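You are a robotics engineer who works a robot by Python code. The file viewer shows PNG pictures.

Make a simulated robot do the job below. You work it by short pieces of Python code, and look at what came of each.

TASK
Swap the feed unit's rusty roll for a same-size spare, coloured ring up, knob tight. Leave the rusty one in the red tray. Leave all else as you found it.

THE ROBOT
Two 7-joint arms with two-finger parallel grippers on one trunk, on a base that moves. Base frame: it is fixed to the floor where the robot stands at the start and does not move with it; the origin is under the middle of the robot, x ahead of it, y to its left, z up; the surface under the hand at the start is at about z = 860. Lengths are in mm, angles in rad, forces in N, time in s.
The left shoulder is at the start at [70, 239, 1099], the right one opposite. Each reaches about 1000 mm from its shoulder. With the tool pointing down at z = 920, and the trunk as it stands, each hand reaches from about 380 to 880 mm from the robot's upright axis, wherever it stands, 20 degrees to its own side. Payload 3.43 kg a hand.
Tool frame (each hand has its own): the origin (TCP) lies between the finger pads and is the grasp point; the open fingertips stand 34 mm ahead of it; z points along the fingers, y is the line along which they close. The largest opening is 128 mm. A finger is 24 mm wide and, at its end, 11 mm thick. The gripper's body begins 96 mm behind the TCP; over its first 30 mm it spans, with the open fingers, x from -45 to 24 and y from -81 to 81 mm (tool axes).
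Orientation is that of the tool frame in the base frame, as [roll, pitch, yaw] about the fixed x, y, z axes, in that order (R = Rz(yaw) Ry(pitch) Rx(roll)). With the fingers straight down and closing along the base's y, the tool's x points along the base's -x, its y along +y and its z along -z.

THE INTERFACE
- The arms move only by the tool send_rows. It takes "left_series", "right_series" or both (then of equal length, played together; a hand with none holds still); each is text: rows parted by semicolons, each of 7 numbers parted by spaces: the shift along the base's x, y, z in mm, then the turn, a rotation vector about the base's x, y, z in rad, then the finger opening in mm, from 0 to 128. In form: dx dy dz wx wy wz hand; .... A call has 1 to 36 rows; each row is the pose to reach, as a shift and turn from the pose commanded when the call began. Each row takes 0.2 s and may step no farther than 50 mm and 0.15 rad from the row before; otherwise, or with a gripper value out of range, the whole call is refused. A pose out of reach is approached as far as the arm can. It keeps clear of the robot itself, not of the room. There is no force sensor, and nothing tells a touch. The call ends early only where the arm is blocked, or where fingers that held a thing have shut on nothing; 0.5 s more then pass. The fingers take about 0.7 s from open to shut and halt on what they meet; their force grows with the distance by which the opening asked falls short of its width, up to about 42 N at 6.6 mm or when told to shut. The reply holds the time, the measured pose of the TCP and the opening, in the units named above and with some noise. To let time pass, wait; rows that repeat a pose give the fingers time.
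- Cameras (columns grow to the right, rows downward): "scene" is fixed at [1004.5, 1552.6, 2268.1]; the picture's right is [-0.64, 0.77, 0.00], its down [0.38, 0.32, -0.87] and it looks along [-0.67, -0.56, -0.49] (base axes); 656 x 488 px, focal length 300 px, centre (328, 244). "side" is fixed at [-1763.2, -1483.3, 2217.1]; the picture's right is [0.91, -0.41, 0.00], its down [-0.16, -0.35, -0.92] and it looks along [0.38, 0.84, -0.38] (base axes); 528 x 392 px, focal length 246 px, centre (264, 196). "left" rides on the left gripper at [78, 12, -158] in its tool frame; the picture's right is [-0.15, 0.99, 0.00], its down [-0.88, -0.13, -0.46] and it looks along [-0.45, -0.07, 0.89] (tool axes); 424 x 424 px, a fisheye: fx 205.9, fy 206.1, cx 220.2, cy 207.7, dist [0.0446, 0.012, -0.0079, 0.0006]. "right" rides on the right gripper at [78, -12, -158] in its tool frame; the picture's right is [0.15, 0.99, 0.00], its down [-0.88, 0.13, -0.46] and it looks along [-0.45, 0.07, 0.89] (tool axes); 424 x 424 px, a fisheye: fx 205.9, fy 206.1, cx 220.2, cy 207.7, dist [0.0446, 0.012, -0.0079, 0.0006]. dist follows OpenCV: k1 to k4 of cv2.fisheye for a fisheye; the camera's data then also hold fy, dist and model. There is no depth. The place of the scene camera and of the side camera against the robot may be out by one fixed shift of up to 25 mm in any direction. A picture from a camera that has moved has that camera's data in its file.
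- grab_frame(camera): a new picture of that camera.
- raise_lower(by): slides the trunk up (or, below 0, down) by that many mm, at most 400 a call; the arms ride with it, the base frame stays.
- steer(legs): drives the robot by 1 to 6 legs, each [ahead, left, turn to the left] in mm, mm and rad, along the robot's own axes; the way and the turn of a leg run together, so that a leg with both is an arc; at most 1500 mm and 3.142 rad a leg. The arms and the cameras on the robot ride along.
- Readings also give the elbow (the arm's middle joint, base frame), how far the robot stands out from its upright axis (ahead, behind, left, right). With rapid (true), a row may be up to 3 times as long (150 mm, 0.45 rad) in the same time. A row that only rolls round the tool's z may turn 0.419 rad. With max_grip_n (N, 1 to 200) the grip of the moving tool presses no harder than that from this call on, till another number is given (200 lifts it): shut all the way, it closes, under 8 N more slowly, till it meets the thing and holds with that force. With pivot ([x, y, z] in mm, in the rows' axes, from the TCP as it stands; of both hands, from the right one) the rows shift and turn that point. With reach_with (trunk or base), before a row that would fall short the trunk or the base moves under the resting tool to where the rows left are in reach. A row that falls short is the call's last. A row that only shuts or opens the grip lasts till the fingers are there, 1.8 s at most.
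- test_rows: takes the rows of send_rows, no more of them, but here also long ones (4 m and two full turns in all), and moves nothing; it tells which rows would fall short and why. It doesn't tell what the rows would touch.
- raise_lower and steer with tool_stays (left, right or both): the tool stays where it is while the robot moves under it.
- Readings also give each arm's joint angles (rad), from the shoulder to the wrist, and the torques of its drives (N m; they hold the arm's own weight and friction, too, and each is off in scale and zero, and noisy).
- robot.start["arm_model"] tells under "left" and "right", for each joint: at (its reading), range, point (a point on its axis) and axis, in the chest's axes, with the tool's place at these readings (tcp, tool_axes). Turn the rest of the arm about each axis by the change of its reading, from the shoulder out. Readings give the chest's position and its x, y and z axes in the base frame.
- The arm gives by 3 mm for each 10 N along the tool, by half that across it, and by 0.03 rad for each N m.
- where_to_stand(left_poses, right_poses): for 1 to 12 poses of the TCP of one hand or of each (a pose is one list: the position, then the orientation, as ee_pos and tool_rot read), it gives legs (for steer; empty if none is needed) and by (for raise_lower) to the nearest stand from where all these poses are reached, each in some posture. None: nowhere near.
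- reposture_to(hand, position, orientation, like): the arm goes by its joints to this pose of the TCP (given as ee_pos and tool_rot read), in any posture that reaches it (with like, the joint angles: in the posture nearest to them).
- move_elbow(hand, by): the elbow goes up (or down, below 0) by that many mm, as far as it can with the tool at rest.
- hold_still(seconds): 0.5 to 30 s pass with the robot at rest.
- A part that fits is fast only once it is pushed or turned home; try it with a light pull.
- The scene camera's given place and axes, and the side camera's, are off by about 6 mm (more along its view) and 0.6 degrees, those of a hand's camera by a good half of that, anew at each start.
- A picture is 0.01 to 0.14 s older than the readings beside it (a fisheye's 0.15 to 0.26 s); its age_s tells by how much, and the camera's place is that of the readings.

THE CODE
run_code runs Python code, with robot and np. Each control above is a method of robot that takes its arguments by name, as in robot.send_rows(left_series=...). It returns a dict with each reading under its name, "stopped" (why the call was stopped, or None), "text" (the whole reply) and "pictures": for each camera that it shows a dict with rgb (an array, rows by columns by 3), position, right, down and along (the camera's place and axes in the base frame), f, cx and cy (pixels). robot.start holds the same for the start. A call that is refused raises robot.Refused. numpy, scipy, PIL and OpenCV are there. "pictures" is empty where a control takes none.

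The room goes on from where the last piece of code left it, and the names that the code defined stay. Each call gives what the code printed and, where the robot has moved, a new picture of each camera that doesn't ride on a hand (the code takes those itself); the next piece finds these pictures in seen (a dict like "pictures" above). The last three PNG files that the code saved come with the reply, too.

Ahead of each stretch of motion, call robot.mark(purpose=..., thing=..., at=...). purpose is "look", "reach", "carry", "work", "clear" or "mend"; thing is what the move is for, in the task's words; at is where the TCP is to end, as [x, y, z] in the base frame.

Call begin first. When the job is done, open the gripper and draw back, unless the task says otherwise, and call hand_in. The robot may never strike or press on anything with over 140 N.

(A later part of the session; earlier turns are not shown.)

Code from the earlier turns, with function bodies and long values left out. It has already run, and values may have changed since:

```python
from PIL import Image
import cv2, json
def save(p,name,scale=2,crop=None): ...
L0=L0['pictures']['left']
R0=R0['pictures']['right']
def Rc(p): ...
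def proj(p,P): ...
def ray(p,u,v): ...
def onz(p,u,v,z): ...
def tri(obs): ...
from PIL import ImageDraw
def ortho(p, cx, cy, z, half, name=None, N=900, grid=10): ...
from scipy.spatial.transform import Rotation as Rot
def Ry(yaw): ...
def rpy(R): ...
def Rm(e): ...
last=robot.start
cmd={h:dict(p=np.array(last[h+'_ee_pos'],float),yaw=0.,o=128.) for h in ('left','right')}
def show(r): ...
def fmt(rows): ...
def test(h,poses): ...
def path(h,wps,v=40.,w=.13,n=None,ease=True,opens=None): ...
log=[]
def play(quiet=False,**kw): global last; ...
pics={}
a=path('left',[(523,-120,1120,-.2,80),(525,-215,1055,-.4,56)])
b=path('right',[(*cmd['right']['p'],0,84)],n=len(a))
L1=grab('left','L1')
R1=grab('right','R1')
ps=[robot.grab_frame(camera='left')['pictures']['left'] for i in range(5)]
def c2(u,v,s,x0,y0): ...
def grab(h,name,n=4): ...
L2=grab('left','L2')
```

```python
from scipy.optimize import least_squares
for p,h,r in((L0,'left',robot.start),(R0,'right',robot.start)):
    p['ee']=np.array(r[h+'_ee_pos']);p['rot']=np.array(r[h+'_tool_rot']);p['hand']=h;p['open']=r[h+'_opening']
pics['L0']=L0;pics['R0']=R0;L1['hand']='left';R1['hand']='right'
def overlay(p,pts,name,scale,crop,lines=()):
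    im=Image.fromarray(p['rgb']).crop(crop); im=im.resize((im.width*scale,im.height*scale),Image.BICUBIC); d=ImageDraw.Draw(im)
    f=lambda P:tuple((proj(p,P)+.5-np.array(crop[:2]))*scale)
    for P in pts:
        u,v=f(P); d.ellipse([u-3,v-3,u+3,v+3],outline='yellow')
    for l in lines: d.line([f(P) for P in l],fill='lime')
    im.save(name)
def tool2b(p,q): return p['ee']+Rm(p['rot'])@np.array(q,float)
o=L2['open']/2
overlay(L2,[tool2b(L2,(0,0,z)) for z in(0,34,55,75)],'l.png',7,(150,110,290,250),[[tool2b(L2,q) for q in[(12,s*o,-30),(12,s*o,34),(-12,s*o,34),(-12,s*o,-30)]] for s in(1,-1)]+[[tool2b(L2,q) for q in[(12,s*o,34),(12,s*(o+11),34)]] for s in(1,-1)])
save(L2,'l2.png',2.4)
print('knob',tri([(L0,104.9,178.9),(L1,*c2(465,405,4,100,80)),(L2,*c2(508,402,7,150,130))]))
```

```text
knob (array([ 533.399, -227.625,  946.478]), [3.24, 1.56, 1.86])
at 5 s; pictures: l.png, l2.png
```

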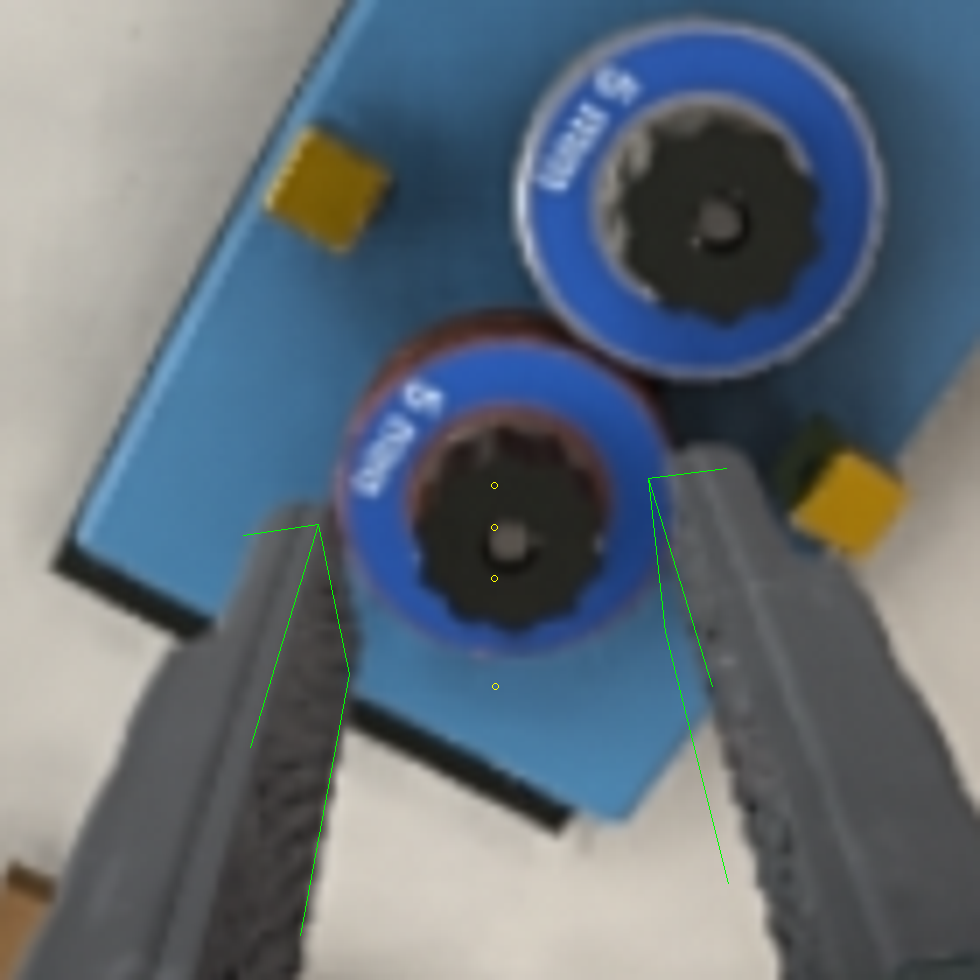

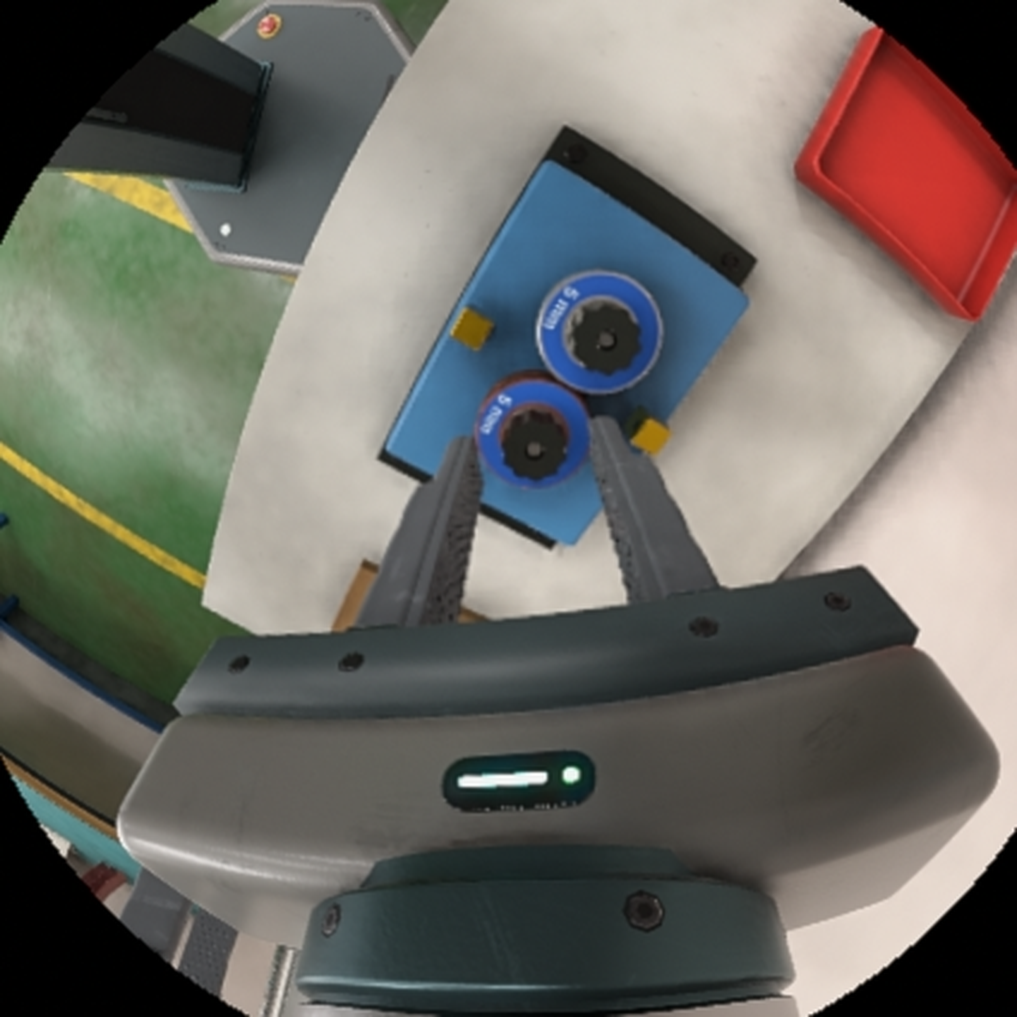

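```python
from scipy.ndimage import map_coordinates, gaussian_filter1d
def samp(p,P):
    uv=proj(p,P); im=p['rgb'].astype(float)
    return np.stack([map_coordinates(im[...,k],[uv[...,1],uv[...,0]],order=3,mode='nearest') for k in range(3)],-1)
def chroma(c,col):
    s=c.sum(-1)+30
    if col=='b': return (c[...,2]-c[...,0])/s
    if col=='g': return (c[...,1]-c[...,0])/s
    if col=='r': return (c[...,0]-2*c[...,1]+c[...,2])/s
def ringfit(p,c,r,col='b',sign=-1,win=5,it=3,fixr=False,angs=None):
    c=np.array(c,float); a=np.linspace(0,2*np.pi,90,endpoint=False) if angs is None else angs
    for i in range(it):
        rr=np.linspace(r-win,r+win,81); U=np.stack([np.cos(a),np.sin(a),0*a],1)
        f=chroma(samp(p,c+U[:,None,:]*rr[None,:,None]),col); g=sign*gaussian_filter1d(f,4,axis=1,order=1,mode='nearest')
        k=g.argmax(1); st=g.max(1); ok=(st>.35*np.percentile(st,80))&(k>2)&(k<78)
        E=(c+U*rr[k][:,None])[ok]
        s=least_squares(lambda x:np.hypot(E[:,0]-x[0],E[:,1]-x[1])-(r if fixr else x[2]),[c[0],c[1],r],loss='cauchy',f_scale=.3)
        c[:2]=s.x[:2]; r=r if fixr else s.x[2]; win=max(2.5,win*.7)
    return c,r,int((np.abs(s.fun)<.5).sum())
def blob(p,u,v,rad=4,f=None):
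    im=p['rgb'].astype(float); g=im.mean(2) if f is None else f(im)
    for i in range(4):
        jj,ii=np.meshgrid(np.arange(-rad,rad+.01,.25),np.arange(-rad,rad+.01,.25)); m=np.hypot(ii,jj)<=rad
        w=map_coordinates(g,[ii+v,jj+u],order=3); w=np.clip(w-(w[m].max()+w[m].min())/2,0,None)*m
        u+=(w*jj).sum()/w.sum(); v+=(w*ii).sum()/w.sum()
    return np.array([u,v])
obs=[]
def addring(nm,pn,c,col,r=27,win=7):
    cc,r,n=ringfit(pics[pn],c,r,col,win=win,it=4); print(nm,pn,cc,round(r,2),n); obs.append((nm,pn,proj(pics[pn],cc)))
addring('roll1','L0',(529,-226,930),'b',win=4);addring('roll1','L1',(535,-227,930),'b',win=4);addring('roll1','L2',(535,-227,930),'b',win=4)
addring('roll2','L0',(545,-169,930),'b',win=4);addring('roll2','L1',(551,-170,930),'b',win=4);addring('roll2','L2',(551,-170,930),'b',win=4)
for pn in('L0','L1','R0','R1'):
    addring('green',pn,(469,-435,884),'g');addring('red',pn,(550,-458,884),'r')
for pn in('L0','R0'): addring('blue',pn,(634,-480,884),'b')
for nm,pn,uv,rad in[('stud1','L0',(104.9,178.9),3),('stud2','L0',(130.1,181.2),3),('stud1','L1',c2(465,405,4,100,80),4),('stud2','L1',c2(635,360,4,100,80),2.6),('stud1','L2',c2(508,402,7,150,130),6),('stud2','L2',c2(718,78,7,150,130),6),
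   ('led','L0',c2(380,43,2.4,0,0),4),('led','L2',c2(225,229,2.4,0,0),4),('led','R0',c2(679,81,2.4,0,0),4),('led','R1',c2(679,81,2.4,0,0),4)]:
    obs.append((nm,pn,blob(pics[pn],*uv,rad)))
led=tri([(pics[pn],*uv) for nm,pn,uv in obs if nm=='led']);print(led,proj(L1,led[0]))
def tiles(items,name,R=12,s=10,cols=4):
    W=2*R*s; I=Image.new('RGB',(W*cols,W*((len(items)+cols-1)//cols)))
    for k,(nm,pn,uv) in enumerate(items):
        M=np.array([[1/s,0,uv[0]-R+.5/s],[0,1/s,uv[1]-R+.5/s]])
        t=Image.fromarray(cv2.warpAffine(pics[pn]['rgb'],M,(W,W),flags=cv2.INTER_CUBIC|cv2.WARP_INVERSE_MAP)); d=ImageDraw.Draw(t)
        d.ellipse([W/2-2,W/2-2,W/2+2,W/2+2],fill='magenta'); d.text((3,3),f'{nm} {pn} {uv[0]:.1f},{uv[1]:.1f}',fill='magenta'); I.paste(t,((k%cols)*W,(k//cols)*W))
    I.save(name)
cand=[('pa','L0',c2(82,107,8,80,125)),('pa','L1',c2(229,251,4,100,80)),('pa','L2',c2(52,428,7,150,130)),('pa','R1',c2(259,97,7,240,150)),
('pb','L0',c2(824,142,8,80,125)),('pb','L1',c2(765,99,4,100,80)),('pb','L2',c2(565,124,2.4,0,0)),('pb','R1',c2(770,378,7,240,150)),
('pc','L0',c2(802,588,8,80,125)),('pc','L1',c2(813,400,4,100,80)),('pc','L2',c2(757,261,2.4,0,0)),('led','L1',proj(L1,led[0])),
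('g1','L0',c2(328,222,8,80,125)),('g1','L1',c2(506,226,4,100,80)),('g1','L2',c2(325,192,7,150,110)),('g1','R1',c2(610,378,7,240,150))]
tiles(cand,'t.png')
```

```text
roll1 L0 [ 529.329 -227.063  930.   ] 26.49 43
roll1 L1 [ 534.991 -226.994  930.   ] 27.18 53
roll1 L2 [ 535.241 -227.264  930.   ] 27.42 71
roll2 L0 [ 545.479 -169.982  930.   ] 25.75 58
roll2 L1 [ 551.037 -169.337  930.   ] 26.86 67
roll2 L2 [ 551.193 -170.033  930.   ] 26.99 88
green L0 [ 469.574 -435.851  884.   ] 25.38 71
red L0 [ 551.917 -458.387  884.   ] 25.23 75
green L1 [ 474.238 -438.358  884.   ] 26.07 71
red L1 [ 557.295 -460.916  884.   ] 26.22 60
green R0 [ 471.937 -434.782  884.   ] 26.15 75
red R0 [ 555.817 -457.883  884.   ] 26.12 68
green R1 [ 471.263 -435.343  884.   ] 26.13 72
red R1 [ 555.796 -458.751  884.   ] 26.18 64
blue L0 [ 633.872 -480.48   884.   ] 25.49 65
blue R0 [ 640.256 -480.752  884.   ] 26.6 61
(array([ -99.854, -195.848,  232.003]), [5.01, 4.81, 1.18, 1.64]) [151.568  17.617]
at 5 s; pictures: t.png
```

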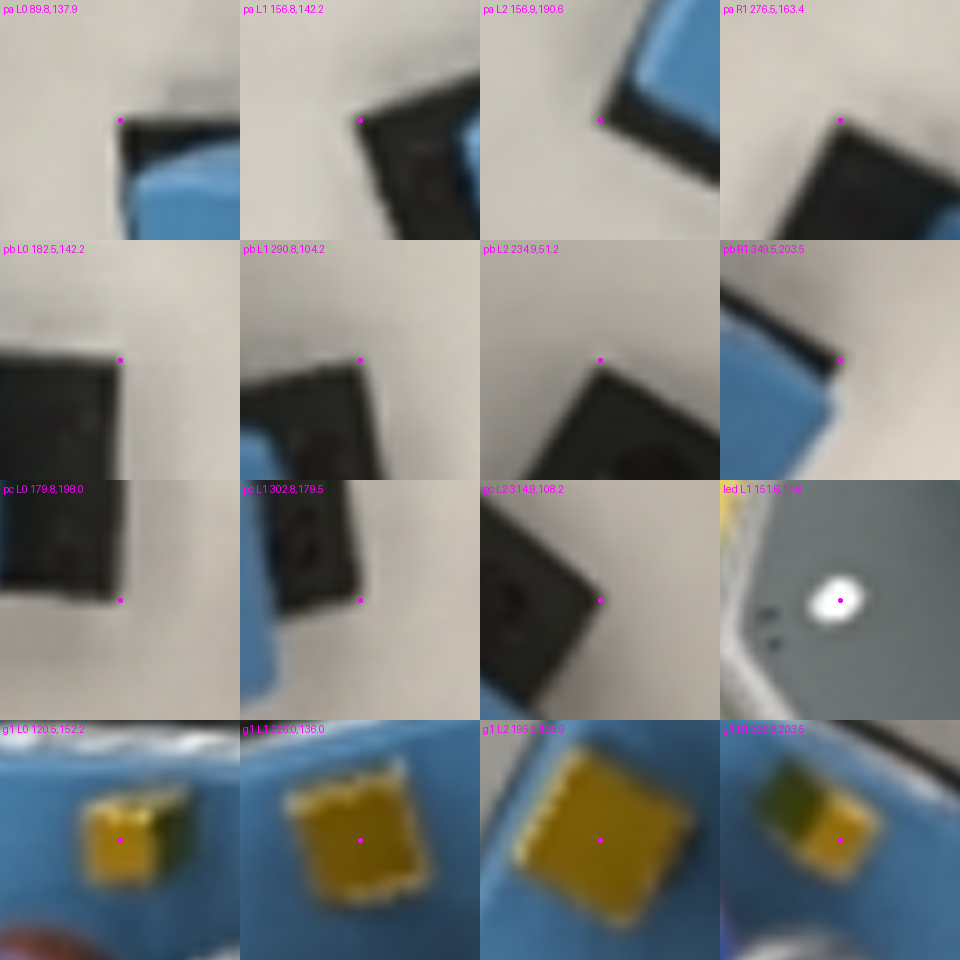

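```python
for nm,pn,uv in cand:
    obs.append((nm,pn,blob(pics[pn],*uv,5) if nm=='led' else np.array(uv)))
CAL={'left':np.zeros(6),'right':np.zeros(6)}
def cal(p,c=None,e=None):
    c=CAL[p['hand']] if c is None else c; Rt=Rm(p['rot']); q=dict(p)
    dR=Rot.from_rotvec(Rt@c[3:]).as_matrix(); pos=np.array(p['position'])+Rt@c[:3]
    if e is not None:
        E=Rot.from_rotvec(e[3:]).as_matrix(); pos=p['ee']+e[:3]+E@(pos-p['ee']); dR=E@dR
    q['position']=pos
    for k in('right','down','along'): q[k]=dR@np.array(p[k])
    return q
def BA(obs,extra=None,verbose=True):
    names=sorted({o[0] for o in obs}); pn=sorted({o[1] for o in obs})
    names=[n for n in names if len({o[1] for o in obs if o[0]==n})>1]; obs=[o for o in obs if o[0] in names]
    X0=np.array([tri([(cal(pics[p]),*uv) for n,p,uv in obs if n==nm])[0] for nm in names])
    def unpack(x): return {'left':x[:6],'right':x[6:12]},dict(zip(pn,x[12:12+6*len(pn)].reshape(-1,6))),dict(zip(names,x[12+6*len(pn):].reshape(-1,3)))
    def res(x):
        C,E,X=unpack(x); cams={p:cal(pics[p],C[pics[p]['hand']],E[p]) for p in pn}
        r=[(proj(cams[p],X[n])-uv)/.3 for n,p,uv in obs]
        r+=[C[h]/np.array([2.5]*3+[.005]*3) for h in C]+[E[p]/np.array([.3]*3+[.0012]*3) for p in pn]
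        if extra: r+=extra(C,X,cams)
        return np.concatenate(r)
    x0=np.r_[CAL['left'],CAL['right'],np.zeros(6*len(pn)),X0.ravel()]
    s=least_squares(res,x0,x_scale='jac',loss='soft_l1',f_scale=2); C,E,X=unpack(s.x); sd=unpack(np.sqrt(np.diag(np.linalg.inv(s.jac.T@s.jac))))
    if verbose:
        print('cost',s.cost,'n',len(obs))
        for h in C: print(h,C[h][:3],C[h][3:]*1e3,'sd',sd[0][h][:3],sd[0][h][3:]*1e3)
        for p in pn: print(p,E[p][:3],E[p][3:]*1e3)
        for n in names: print(n,X[n],sd[2][n])
        rr=s.fun[:2*len(obs)].reshape(-1,2)*.3
        print([(o[0],o[1],r.round(1)) for o,r in zip(obs,rr) if np.hypot(*r)>.6])
    return C,E,X
def ex(C,X,cams): return [(X['stud1']-X['roll1'])[:2]/.4,(X['stud2']-X['roll2'])[:2]/.4,np.array([X['roll1'][2]-X['roll2'][2],X['stud1'][2]-X['stud2'][2],X['green'][2]-X['red'][2],X['green'][2]-X['blue'][2]])/.2]
C,E,X=BA(obs,ex)
q=cal(L2,C['left'])
overlay(q,[tool2b(L2,(0,0,z)) for z in(0,34,55,75)],'l.png',7,(150,110,290,250),[[tool2b(L2,q) for q in[(12,s*o,-30),(12,s*o,34),(-12,s*o,34),(-12,s*o,-30)]] for s in(1,-1)]+[[tool2b(L2,q) for q in[(12,s*o,34),(12,s*(o+11),34)]] for s in(1,-1)])
```

```text
cost 22.085942160962823 n 42
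left [ 1.021 -0.97  -1.046] [ 4.925 -7.604 -8.26 ] sd [0.875 0.846 2.032] [2.194 2.276 3.214]
right [-4.691 -2.554  1.092] [ 1.113 -3.121 -5.028] sd [1.9   2.107 2.036] [3.303 2.79  3.624]
L0 [ 0.268 -0.03   0.143] [-0.815 -0.565  0.446]
L1 [-0.399  0.175 -0.296] [ 0.748  0.665 -0.502]
L2 [ 0.039 -0.107  0.145] [-0.587 -0.412  0.459]
R0 [-0.019 -0.09   0.002] [-0.263  0.513 -0.109]
R1 [ 0.069  0.057 -0.018] [ 0.286 -0.58   0.423]
blue [ 641.333 -481.809  890.146] [1.913 2.226 3.223]
g1 [ 491.33  -186.123  930.648] [0.689 0.709 2.469]
green [ 475.772 -437.56   890.14 ] [1.078 1.645 3.218]
led [ -82.998 -206.743  254.522] [4.265 2.022 8.193]
pa [ 443.849 -298.269  859.898] [0.8   0.969 2.883]
pb [505.18  -66.095 862.785] [0.846 0.908 2.644]
pc [ 639.803 -102.343  862.02 ] [1.358 1.118 2.999]
red [ 558.556 -459.955  890.139] [1.393 1.858 3.221]
roll1 [ 533.973 -227.844  935.211] [0.756 0.819 2.476]
roll2 [ 549.18  -171.03   935.219] [0.764 0.791 2.476]
stud1 [ 534.034 -227.924  952.443] [0.752 0.819 2.421]
stud2 [ 549.176 -171.12   952.45 ] [0.763 0.787 2.421]
[('g1', 'L0', array([-0.2,  0.6]))]
at 5 s; pictures: l.png
```

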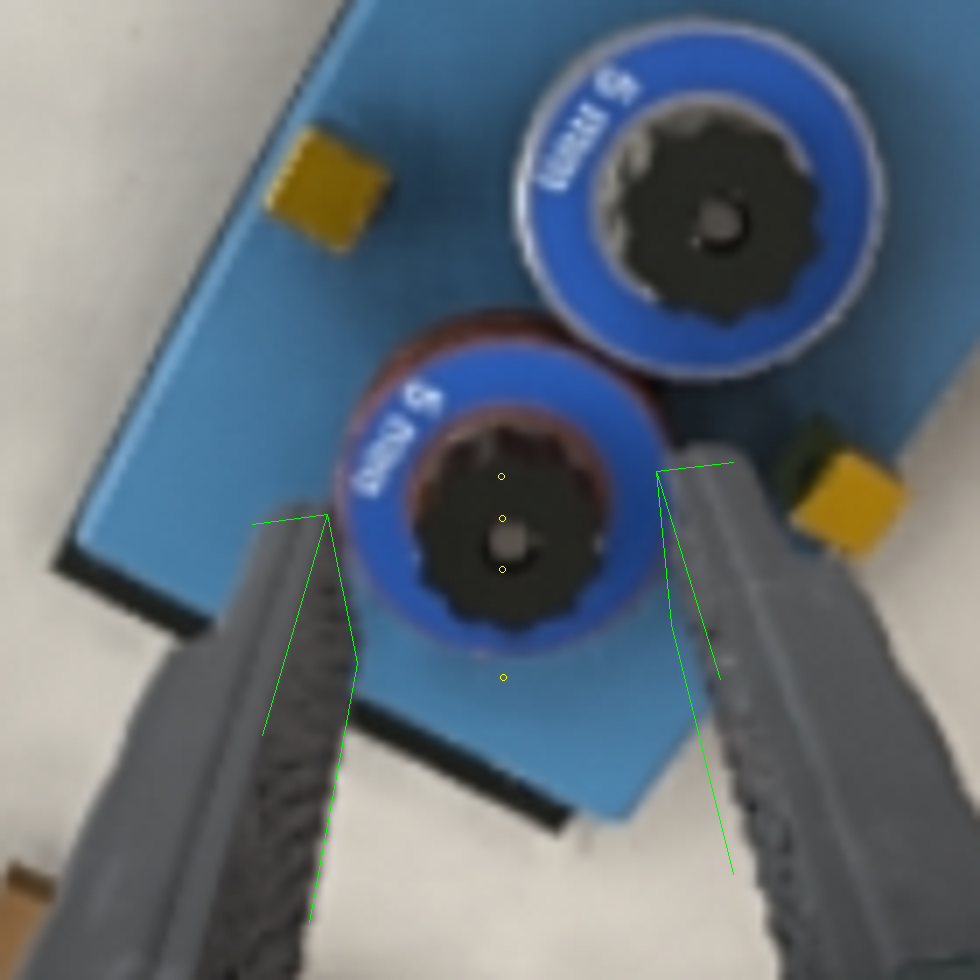

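```python
CAL.update(C)
robot.mark(purpose='reach',thing="rusty roll's knob",at=[534.5,-228.3,974])
a=path('left',[(534.5,-228.3,974,-1.178,42)],v=15)
play(left=a)
L3=grab('left','L3')
save(L3,'l.png',7,(150,130,290,260))
print(tool2b(L3,(0,0,28)))
```

```text
left [ 533.  -227.5  975.9] yaw -1.180 zax [-0.001 -0.002 -1.   ] open 40.8 
   q [1.768, -0.237, -1.51, 1.243, -1.396, 1.641, -2.827] 
   tq [22.66, 5.17, 6.75, -1.64, -0.08, 0.17, 0.36] elbow [469.6, 106.2, 1182.6]
right [ 421.6 -426.4 1140.5] yaw 0.001 zax [-0.005  0.002 -1.   ] open 83.5 
   q [-0.11, 2.152, 0.476, 1.967, -0.909, 1.623, -2.553] 
   tq [9.1, 16.79, 8.71, -5.85, 0.25, -0.16, -0.03] elbow [125.0, -588.0, 1344.3]
clock 6.5 stopped None chest [4.1, -3.8, 1099.7]
[ 532.98  -227.569  947.9  ]
at 7 s; pictures: scene, side, l.png
```

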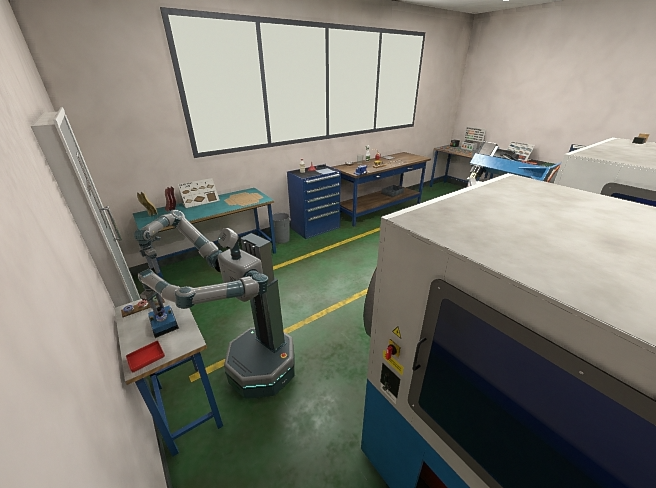

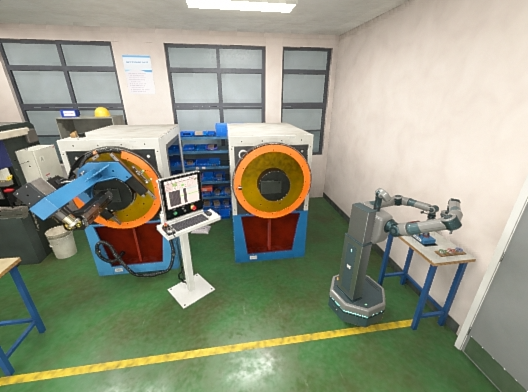

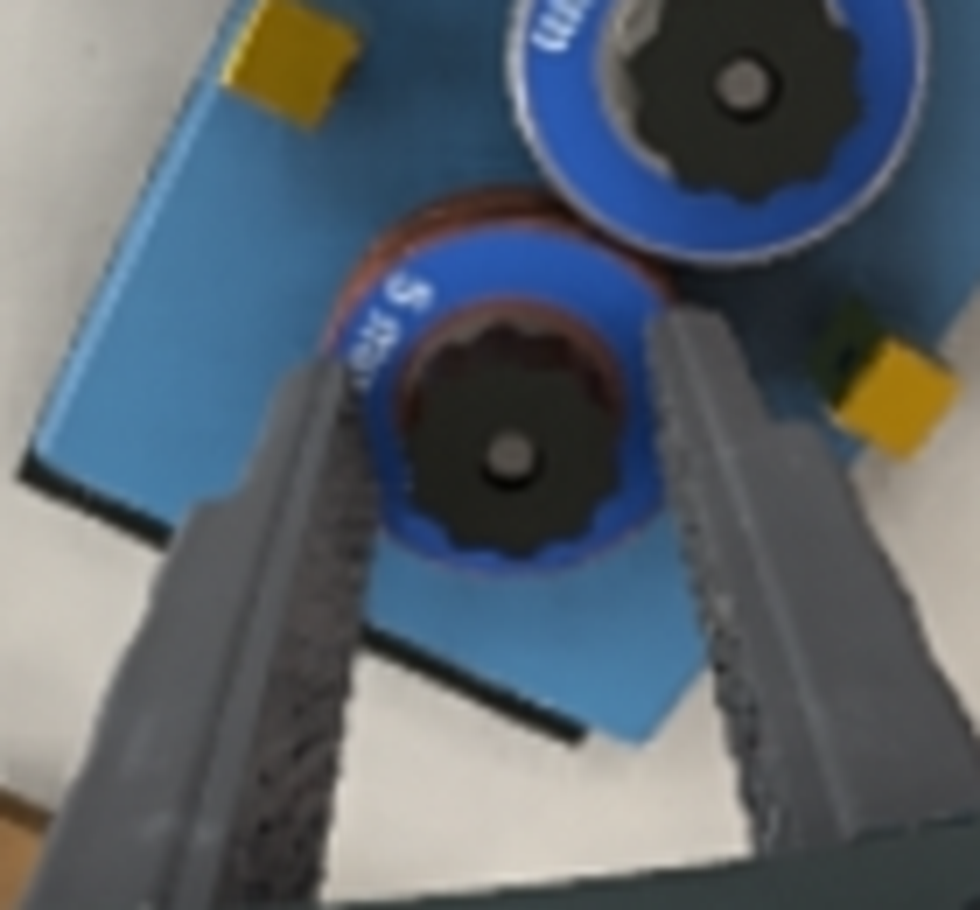

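```python
def addstuds(pn,names=('stud1','stud2'),rad=6):
    q=cal(pics[pn])
    for nm in names:
        uv=blob(q,*proj(q,X[nm]),rad); obs.append((nm,pn,uv)); print(nm,pn,onz(q,*uv,X[nm][2]))
def addring(nm,pn,col='b',r=26.6,win=3,add=True):
    q=cal(pics[pn]); cc,r,n=ringfit(q,X[nm],r,col,win=win,it=3); print(nm,pn,cc,round(r,2),n)
    if add and n>35: obs.append((nm,pn,proj(q,cc)))
addstuds('L3');addring('roll2','L3');addring('roll1','L3')
robot.mark(purpose='work',thing="rusty roll's knob",at=[535,-228.5,975])
K=np.array([535.2,-228.6])
play(left=[[*K,973.5,-1.178,0]],quiet=True)
show(last)
if last['left_opening']>33: play(left=[[*K,973.5,-1.178,0]])
L4=grab('left','L4')
ys=-1.178+np.cumsum([.06,.1,.15,.2,.25,.3,.3,.2])
play(left=[[*K,973.5+(y+1.178)*.3,y,0] for y in ys])
L5=grab('left','L5')
save(L4,'l.png',7,(150,130,290,260));save(L5,'l2.png',7,(150,130,290,260))
```

```text
stud1 L3 [ 534.59  -227.271  952.443]
stud2 L3 [ 549.76  -170.609  952.45 ]
roll2 L3 [ 549.66  -170.662  935.219] 26.73 87
roll1 L3 [ 534.69  -227.21   935.211] 27.26 41
left [ 532.8 -227.5  975.9] yaw -1.180 zax [-0.001 -0.002 -1.   ] open 29.8 
   q [1.768, -0.237, -1.51, 1.241, -1.395, 1.641, -2.829] 
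   tq [23.17, 6.0, 6.24, -2.23, -0.72, 0.06, 0.21] elbow [469.6, 106.2, 1182.6]
right [ 421.2 -426.3 1140.6] yaw 0.001 zax [-0.005  0.002 -1.   ] open 83.5 
   q [-0.11, 2.152, 0.476, 1.967, -0.909, 1.623, -2.553] 
   tq [8.96, 17.14, 9.27, -5.9, 0.31, -0.21, -0.02] elbow [125.0, -588.0, 1344.3]
clock 7.1 stopped None chest [3.7, -3.7, 1099.7]
left [ 531.5 -229.7  975.1] yaw 0.377 zax [-0.005 -0.001 -1.   ] open 29.8 
   q [1.838, -0.239, -1.602, 1.237, -1.292, 1.562, -1.295] 
   tq [24.41, 9.07, 5.18, -3.6, -0.98, 1.25, 0.36] elbow [464.6, 106.1, 1205.5]
right [ 421.6 -426.8 1140.4] yaw 0.001 zax [-0.005  0.002 -1.   ] open 83.5 
   q [-0.11, 2.154, 0.476, 1.965, -0.908, 1.623, -2.553] 
   tq [10.28, 16.57, 8.85, -5.3, 0.26, -0.18, 0.03] elbow [125.0, -588.0, 1344.3]
clock 9.3 stopped None chest [3.7, -3.6, 1098.5]
at 9 s; pictures: scene, side, l.png, l2.png
```

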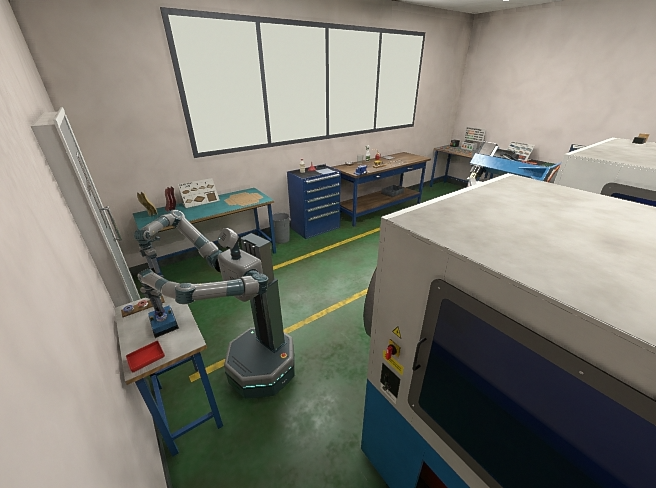

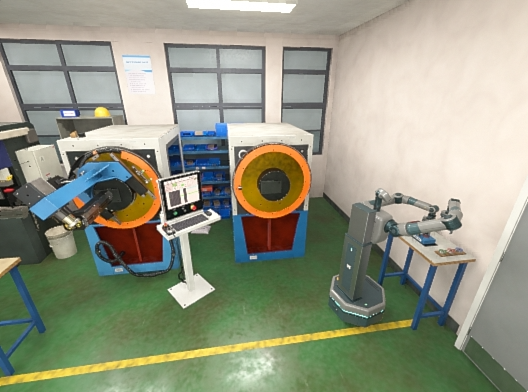

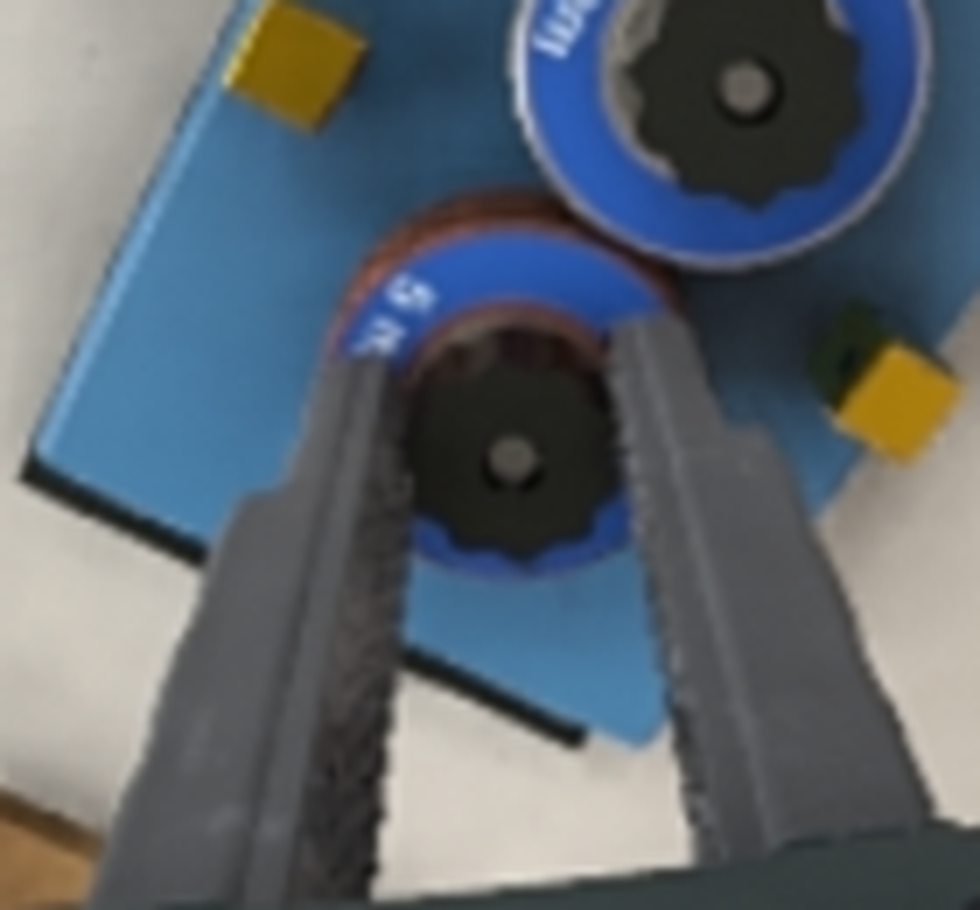

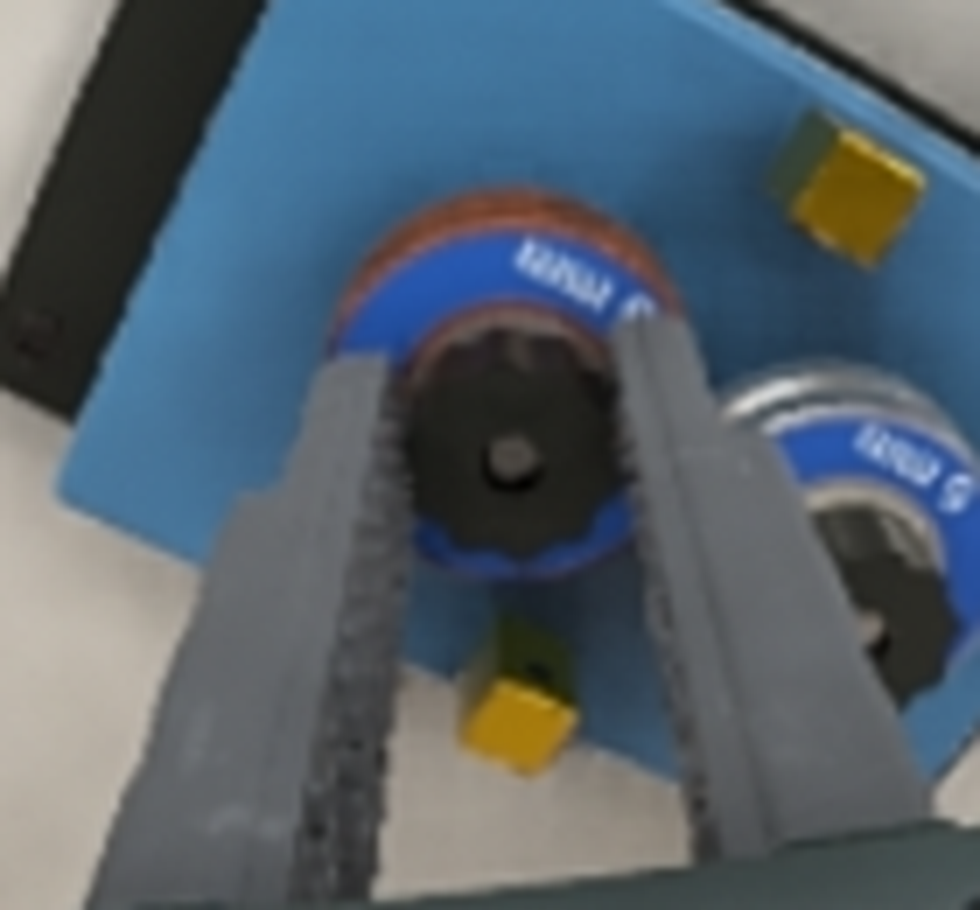

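```python
AL="left joints allow a turn about the tool's z of"
print(last[AL])
def rot2(y,e): return np.array([np.cos(y)*e[0]-np.sin(y)*e[1],np.sin(y)*e[0]+np.cos(y)*e[1]])
S=np.array([533.2,-229.4]); eK=np.array([1.8,-.3]); offL=np.array([1.5,-.8])
def turnrows(y1,z1,o,e,step=.38):
    y0=cmd['left']['yaw']; z0=cmd['left']['p'][2]; n=int(np.ceil(abs(y1-y0)/step))+1
    wt=np.ones(n); wt[0]=wt[-1]=.5; t=np.cumsum(wt)/wt.sum()
    return [[*(S+offL-rot2(y0+(y1-y0)*k,e)),z0+(z1-z0)*k,y0+(y1-y0)*k,o] for k in t]
robot.mark(purpose='work',thing="rusty roll's knob",at=[535,-228.5,977])
try:
    play(left=turnrows(4.35,976,0,eK))
except robot.Refused as e: print(e)
print(last[AL])
L6=grab('left','L6')
save(L6,'l.png',7,(150,130,290,260));save(L6,'l2.png',2.4)
```

```text
[1.745, -4.189]
row 1 steps farther than a row can; nothing moved
[1.745, -4.189]
at 9 s; pictures: scene, side, l.png, l2.png
```

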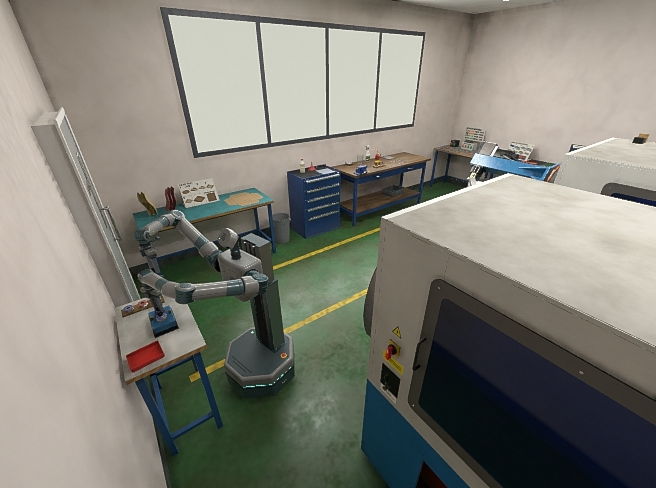

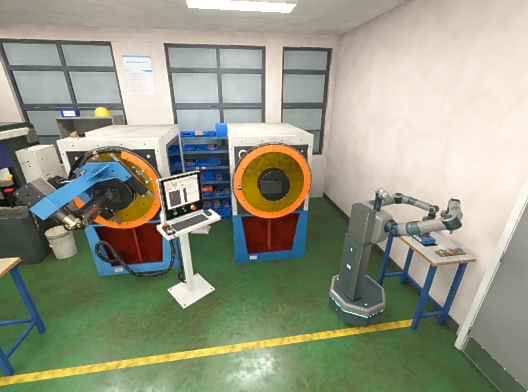

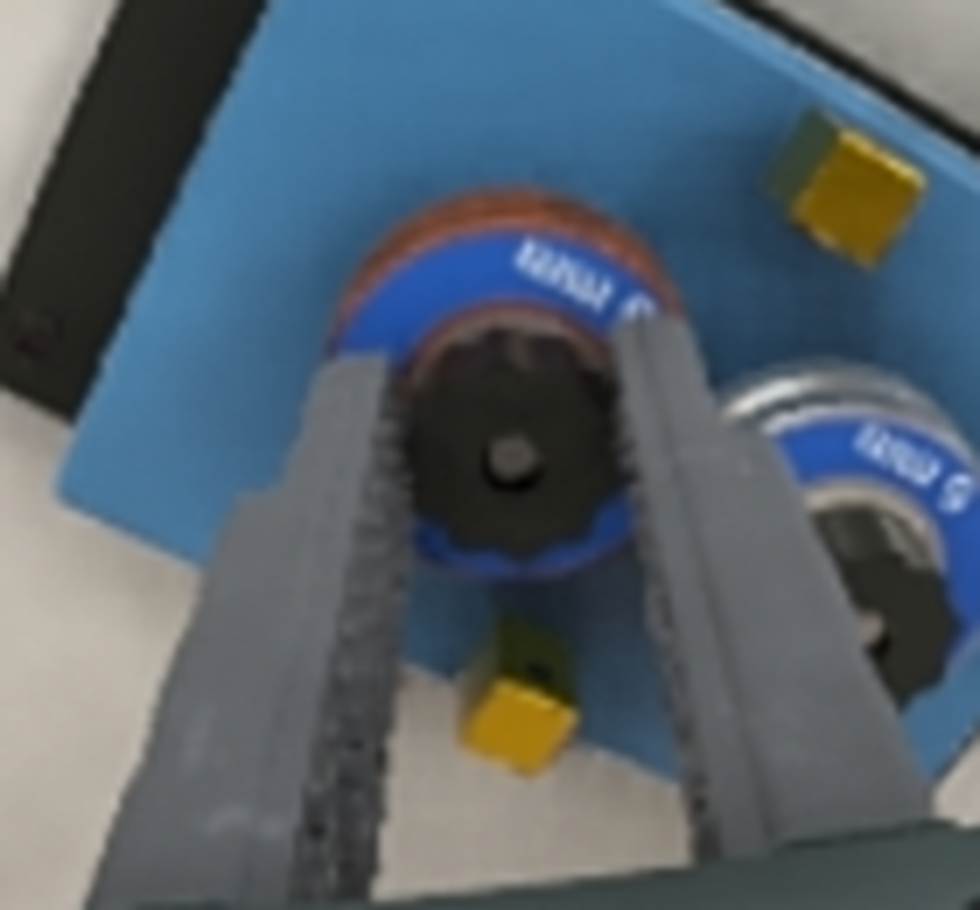

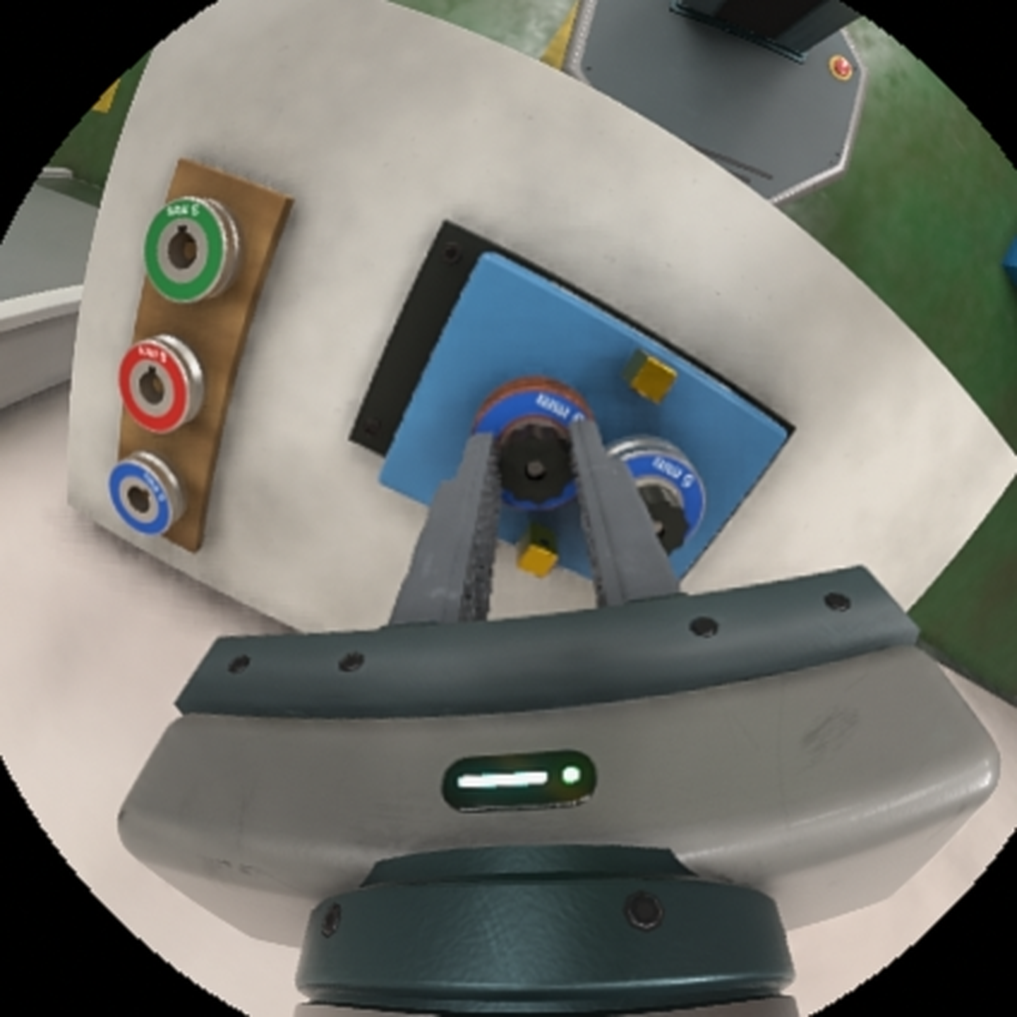

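```python
def turnrows(y1,z1,o,e,step=.34):
    y0=cmd['left']['yaw']; z0=cmd['left']['p'][2]; D=abs(y1-y0); f=min(.13,step)
    n=int(np.ceil((D-2*f)/step)); t=np.cumsum([f]+[(D-2*f)/n]*n+[f])/D
    return [[*(S+offL-rot2(y0+(y1-y0)*k,e)),z0+(z1-z0)*k,y0+(y1-y0)*k,o] for k in t]
for st in(.34,.25,.145):
    try:
        play(left=turnrows(4.35,976,0,eK,st)); print('step',st); break
    except robot.Refused as e: print(e)
print(last[AL])
L6=grab('left','L6')
save(L6,'l.png',7,(150,130,290,260));save(L6,'l2.png',2.4)
```

```text
left [ 533.6 -228.1  976.1] yaw -1.934 zax [-0.001  0.    -1.   ] open 29.8 
   q [2.147, -0.314, -2.04, 1.236, -0.792, 1.23, 2.484] 
   tq [24.2, 11.88, 4.93, -8.52, -0.26, -0.3, 0.33] elbow [413.9, 77.8, 1303.2]
right [ 421.6 -426.2 1140.6] yaw 0.001 zax [-0.005  0.002 -1.   ] open 83.5 
   q [-0.11, 2.154, 0.476, 1.965, -0.908, 1.623, -2.553] 
   tq [9.62, 16.92, 8.62, -5.9, 0.36, -0.19, 0.1] elbow [125.0, -588.0, 1344.3]
clock 12.5 stopped None chest [2.8, -3.3, 1098.5]
step 0.34
[5.585, -0.524]
at 12 s; pictures: scene, side, l.png, l2.png
```

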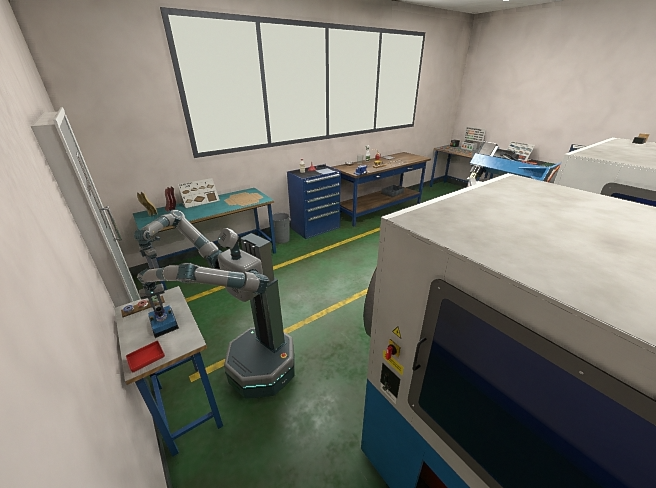

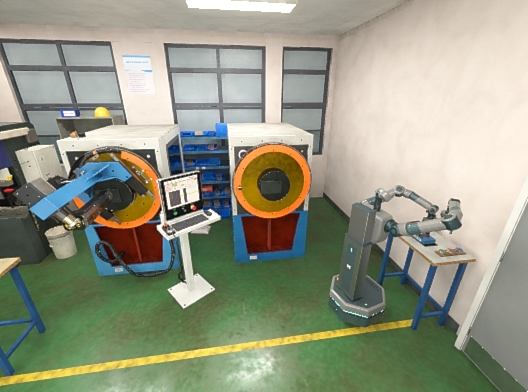

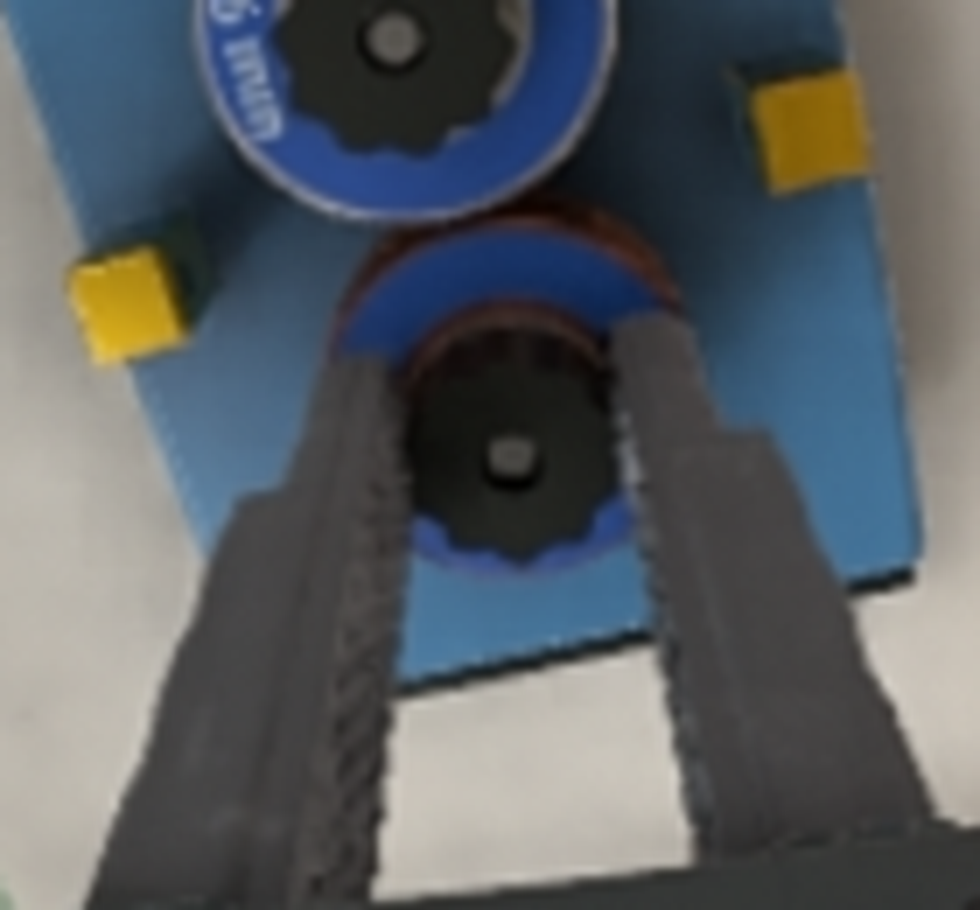

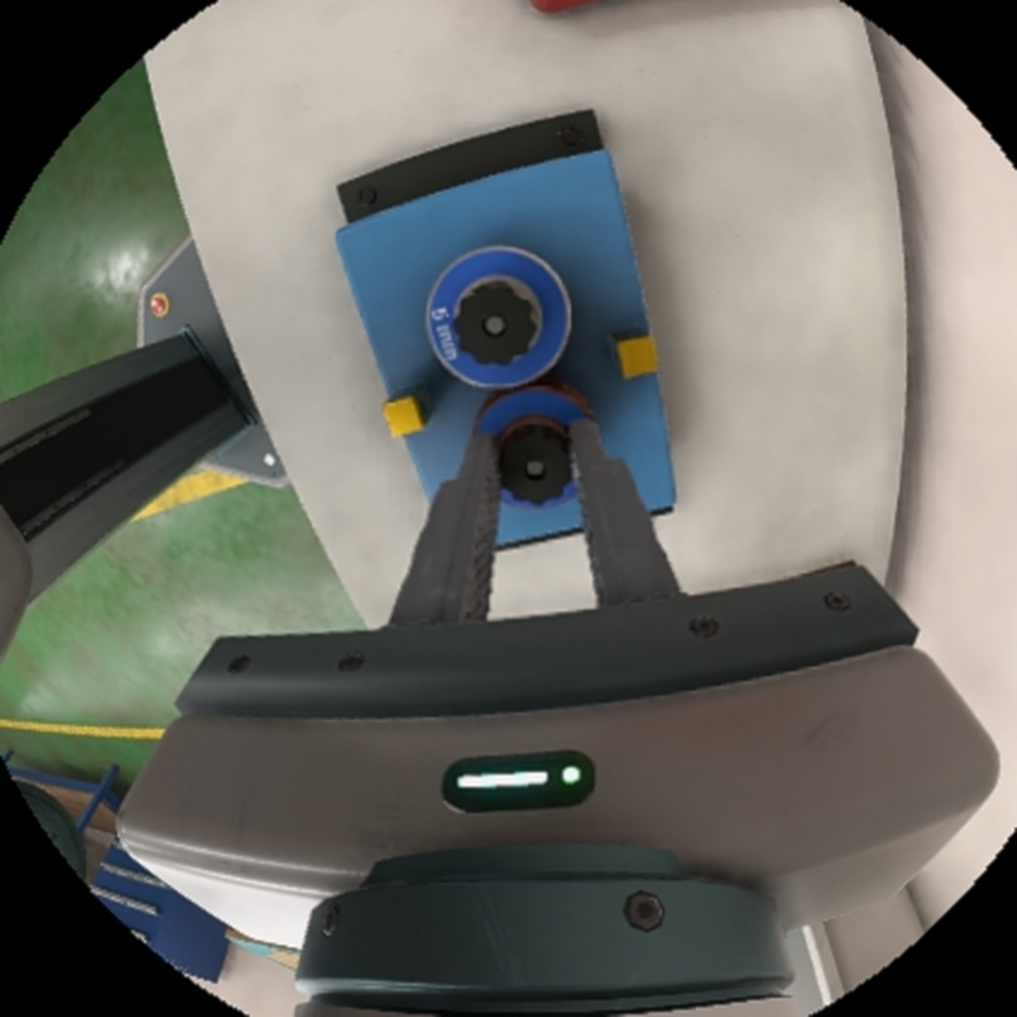

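```python
play(left=[[*(S+offL-rot2(4.477,eK)),978.5,4.477,0]])
L7=grab('left','L7')
for pn in('L4','L5','L6','L7'):
    q=cal(pics[pn]); print(pn,blob(q,*proj(q,X['stud1']),6),pics[pn]['ee']); addring('roll2',pn,add=False); addring('roll1',pn,add=False)
save(L7,'l.png',7,(150,130,290,260))
```

```text
left [ 533.5 -228.   976.2] yaw -1.810 zax [ 0. -0. -1.] open 29.8 
   q [2.162, -0.319, -2.059, 1.239, -0.764, 1.216, 2.594] 
   tq [27.03, 13.88, 5.91, -9.26, -0.14, 0.19, 0.35] elbow [409.1, 77.5, 1307.1]
right [ 422.9 -427.4 1141.8] yaw -0.001 zax [-0.007  0.005 -1.   ] open 83.5 
   q [-0.108, 2.154, 0.476, 1.965, -0.908, 1.625, -2.553] 
   tq [10.47, 17.78, 8.48, -5.67, 0.38, -0.13, 0.07] elbow [125.0, -588.0, 1344.3]
clock 13.1 stopped None chest [4.9, -4.5, 1098.3]
L4 [222.833 194.767] [ 532.8 -227.5  975.9]
roll2 L4 [ 549.867 -170.964  935.219] 26.72 88
roll1 L4 [ 535.104 -227.634  935.211] 27.46 32
L5 [222.802 194.51 ] [ 531.5 -229.7  975.1]
roll2 L5 [ 547.972 -169.606  935.219] 26.78 34
roll1 L5 [ 532.934 -226.817  935.211] 27.23 38
L6 [222.608 194.509] [ 533.6 -228.1  976.1]
roll2 L6 [ 548.819 -171.819  935.219] 26.71 86
roll1 L6 [ 535.32  -227.574  935.211] 26.38 23
L7 [223.546 194.419] [ 533.5 -228.   976.2]
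roll2 L7 [ 548.649 -172.64   935.219] 26.83 87
roll1 L7 [ 534.259 -229.646  935.211] 27.24 30
at 13 s; pictures: scene, side, l.png
```

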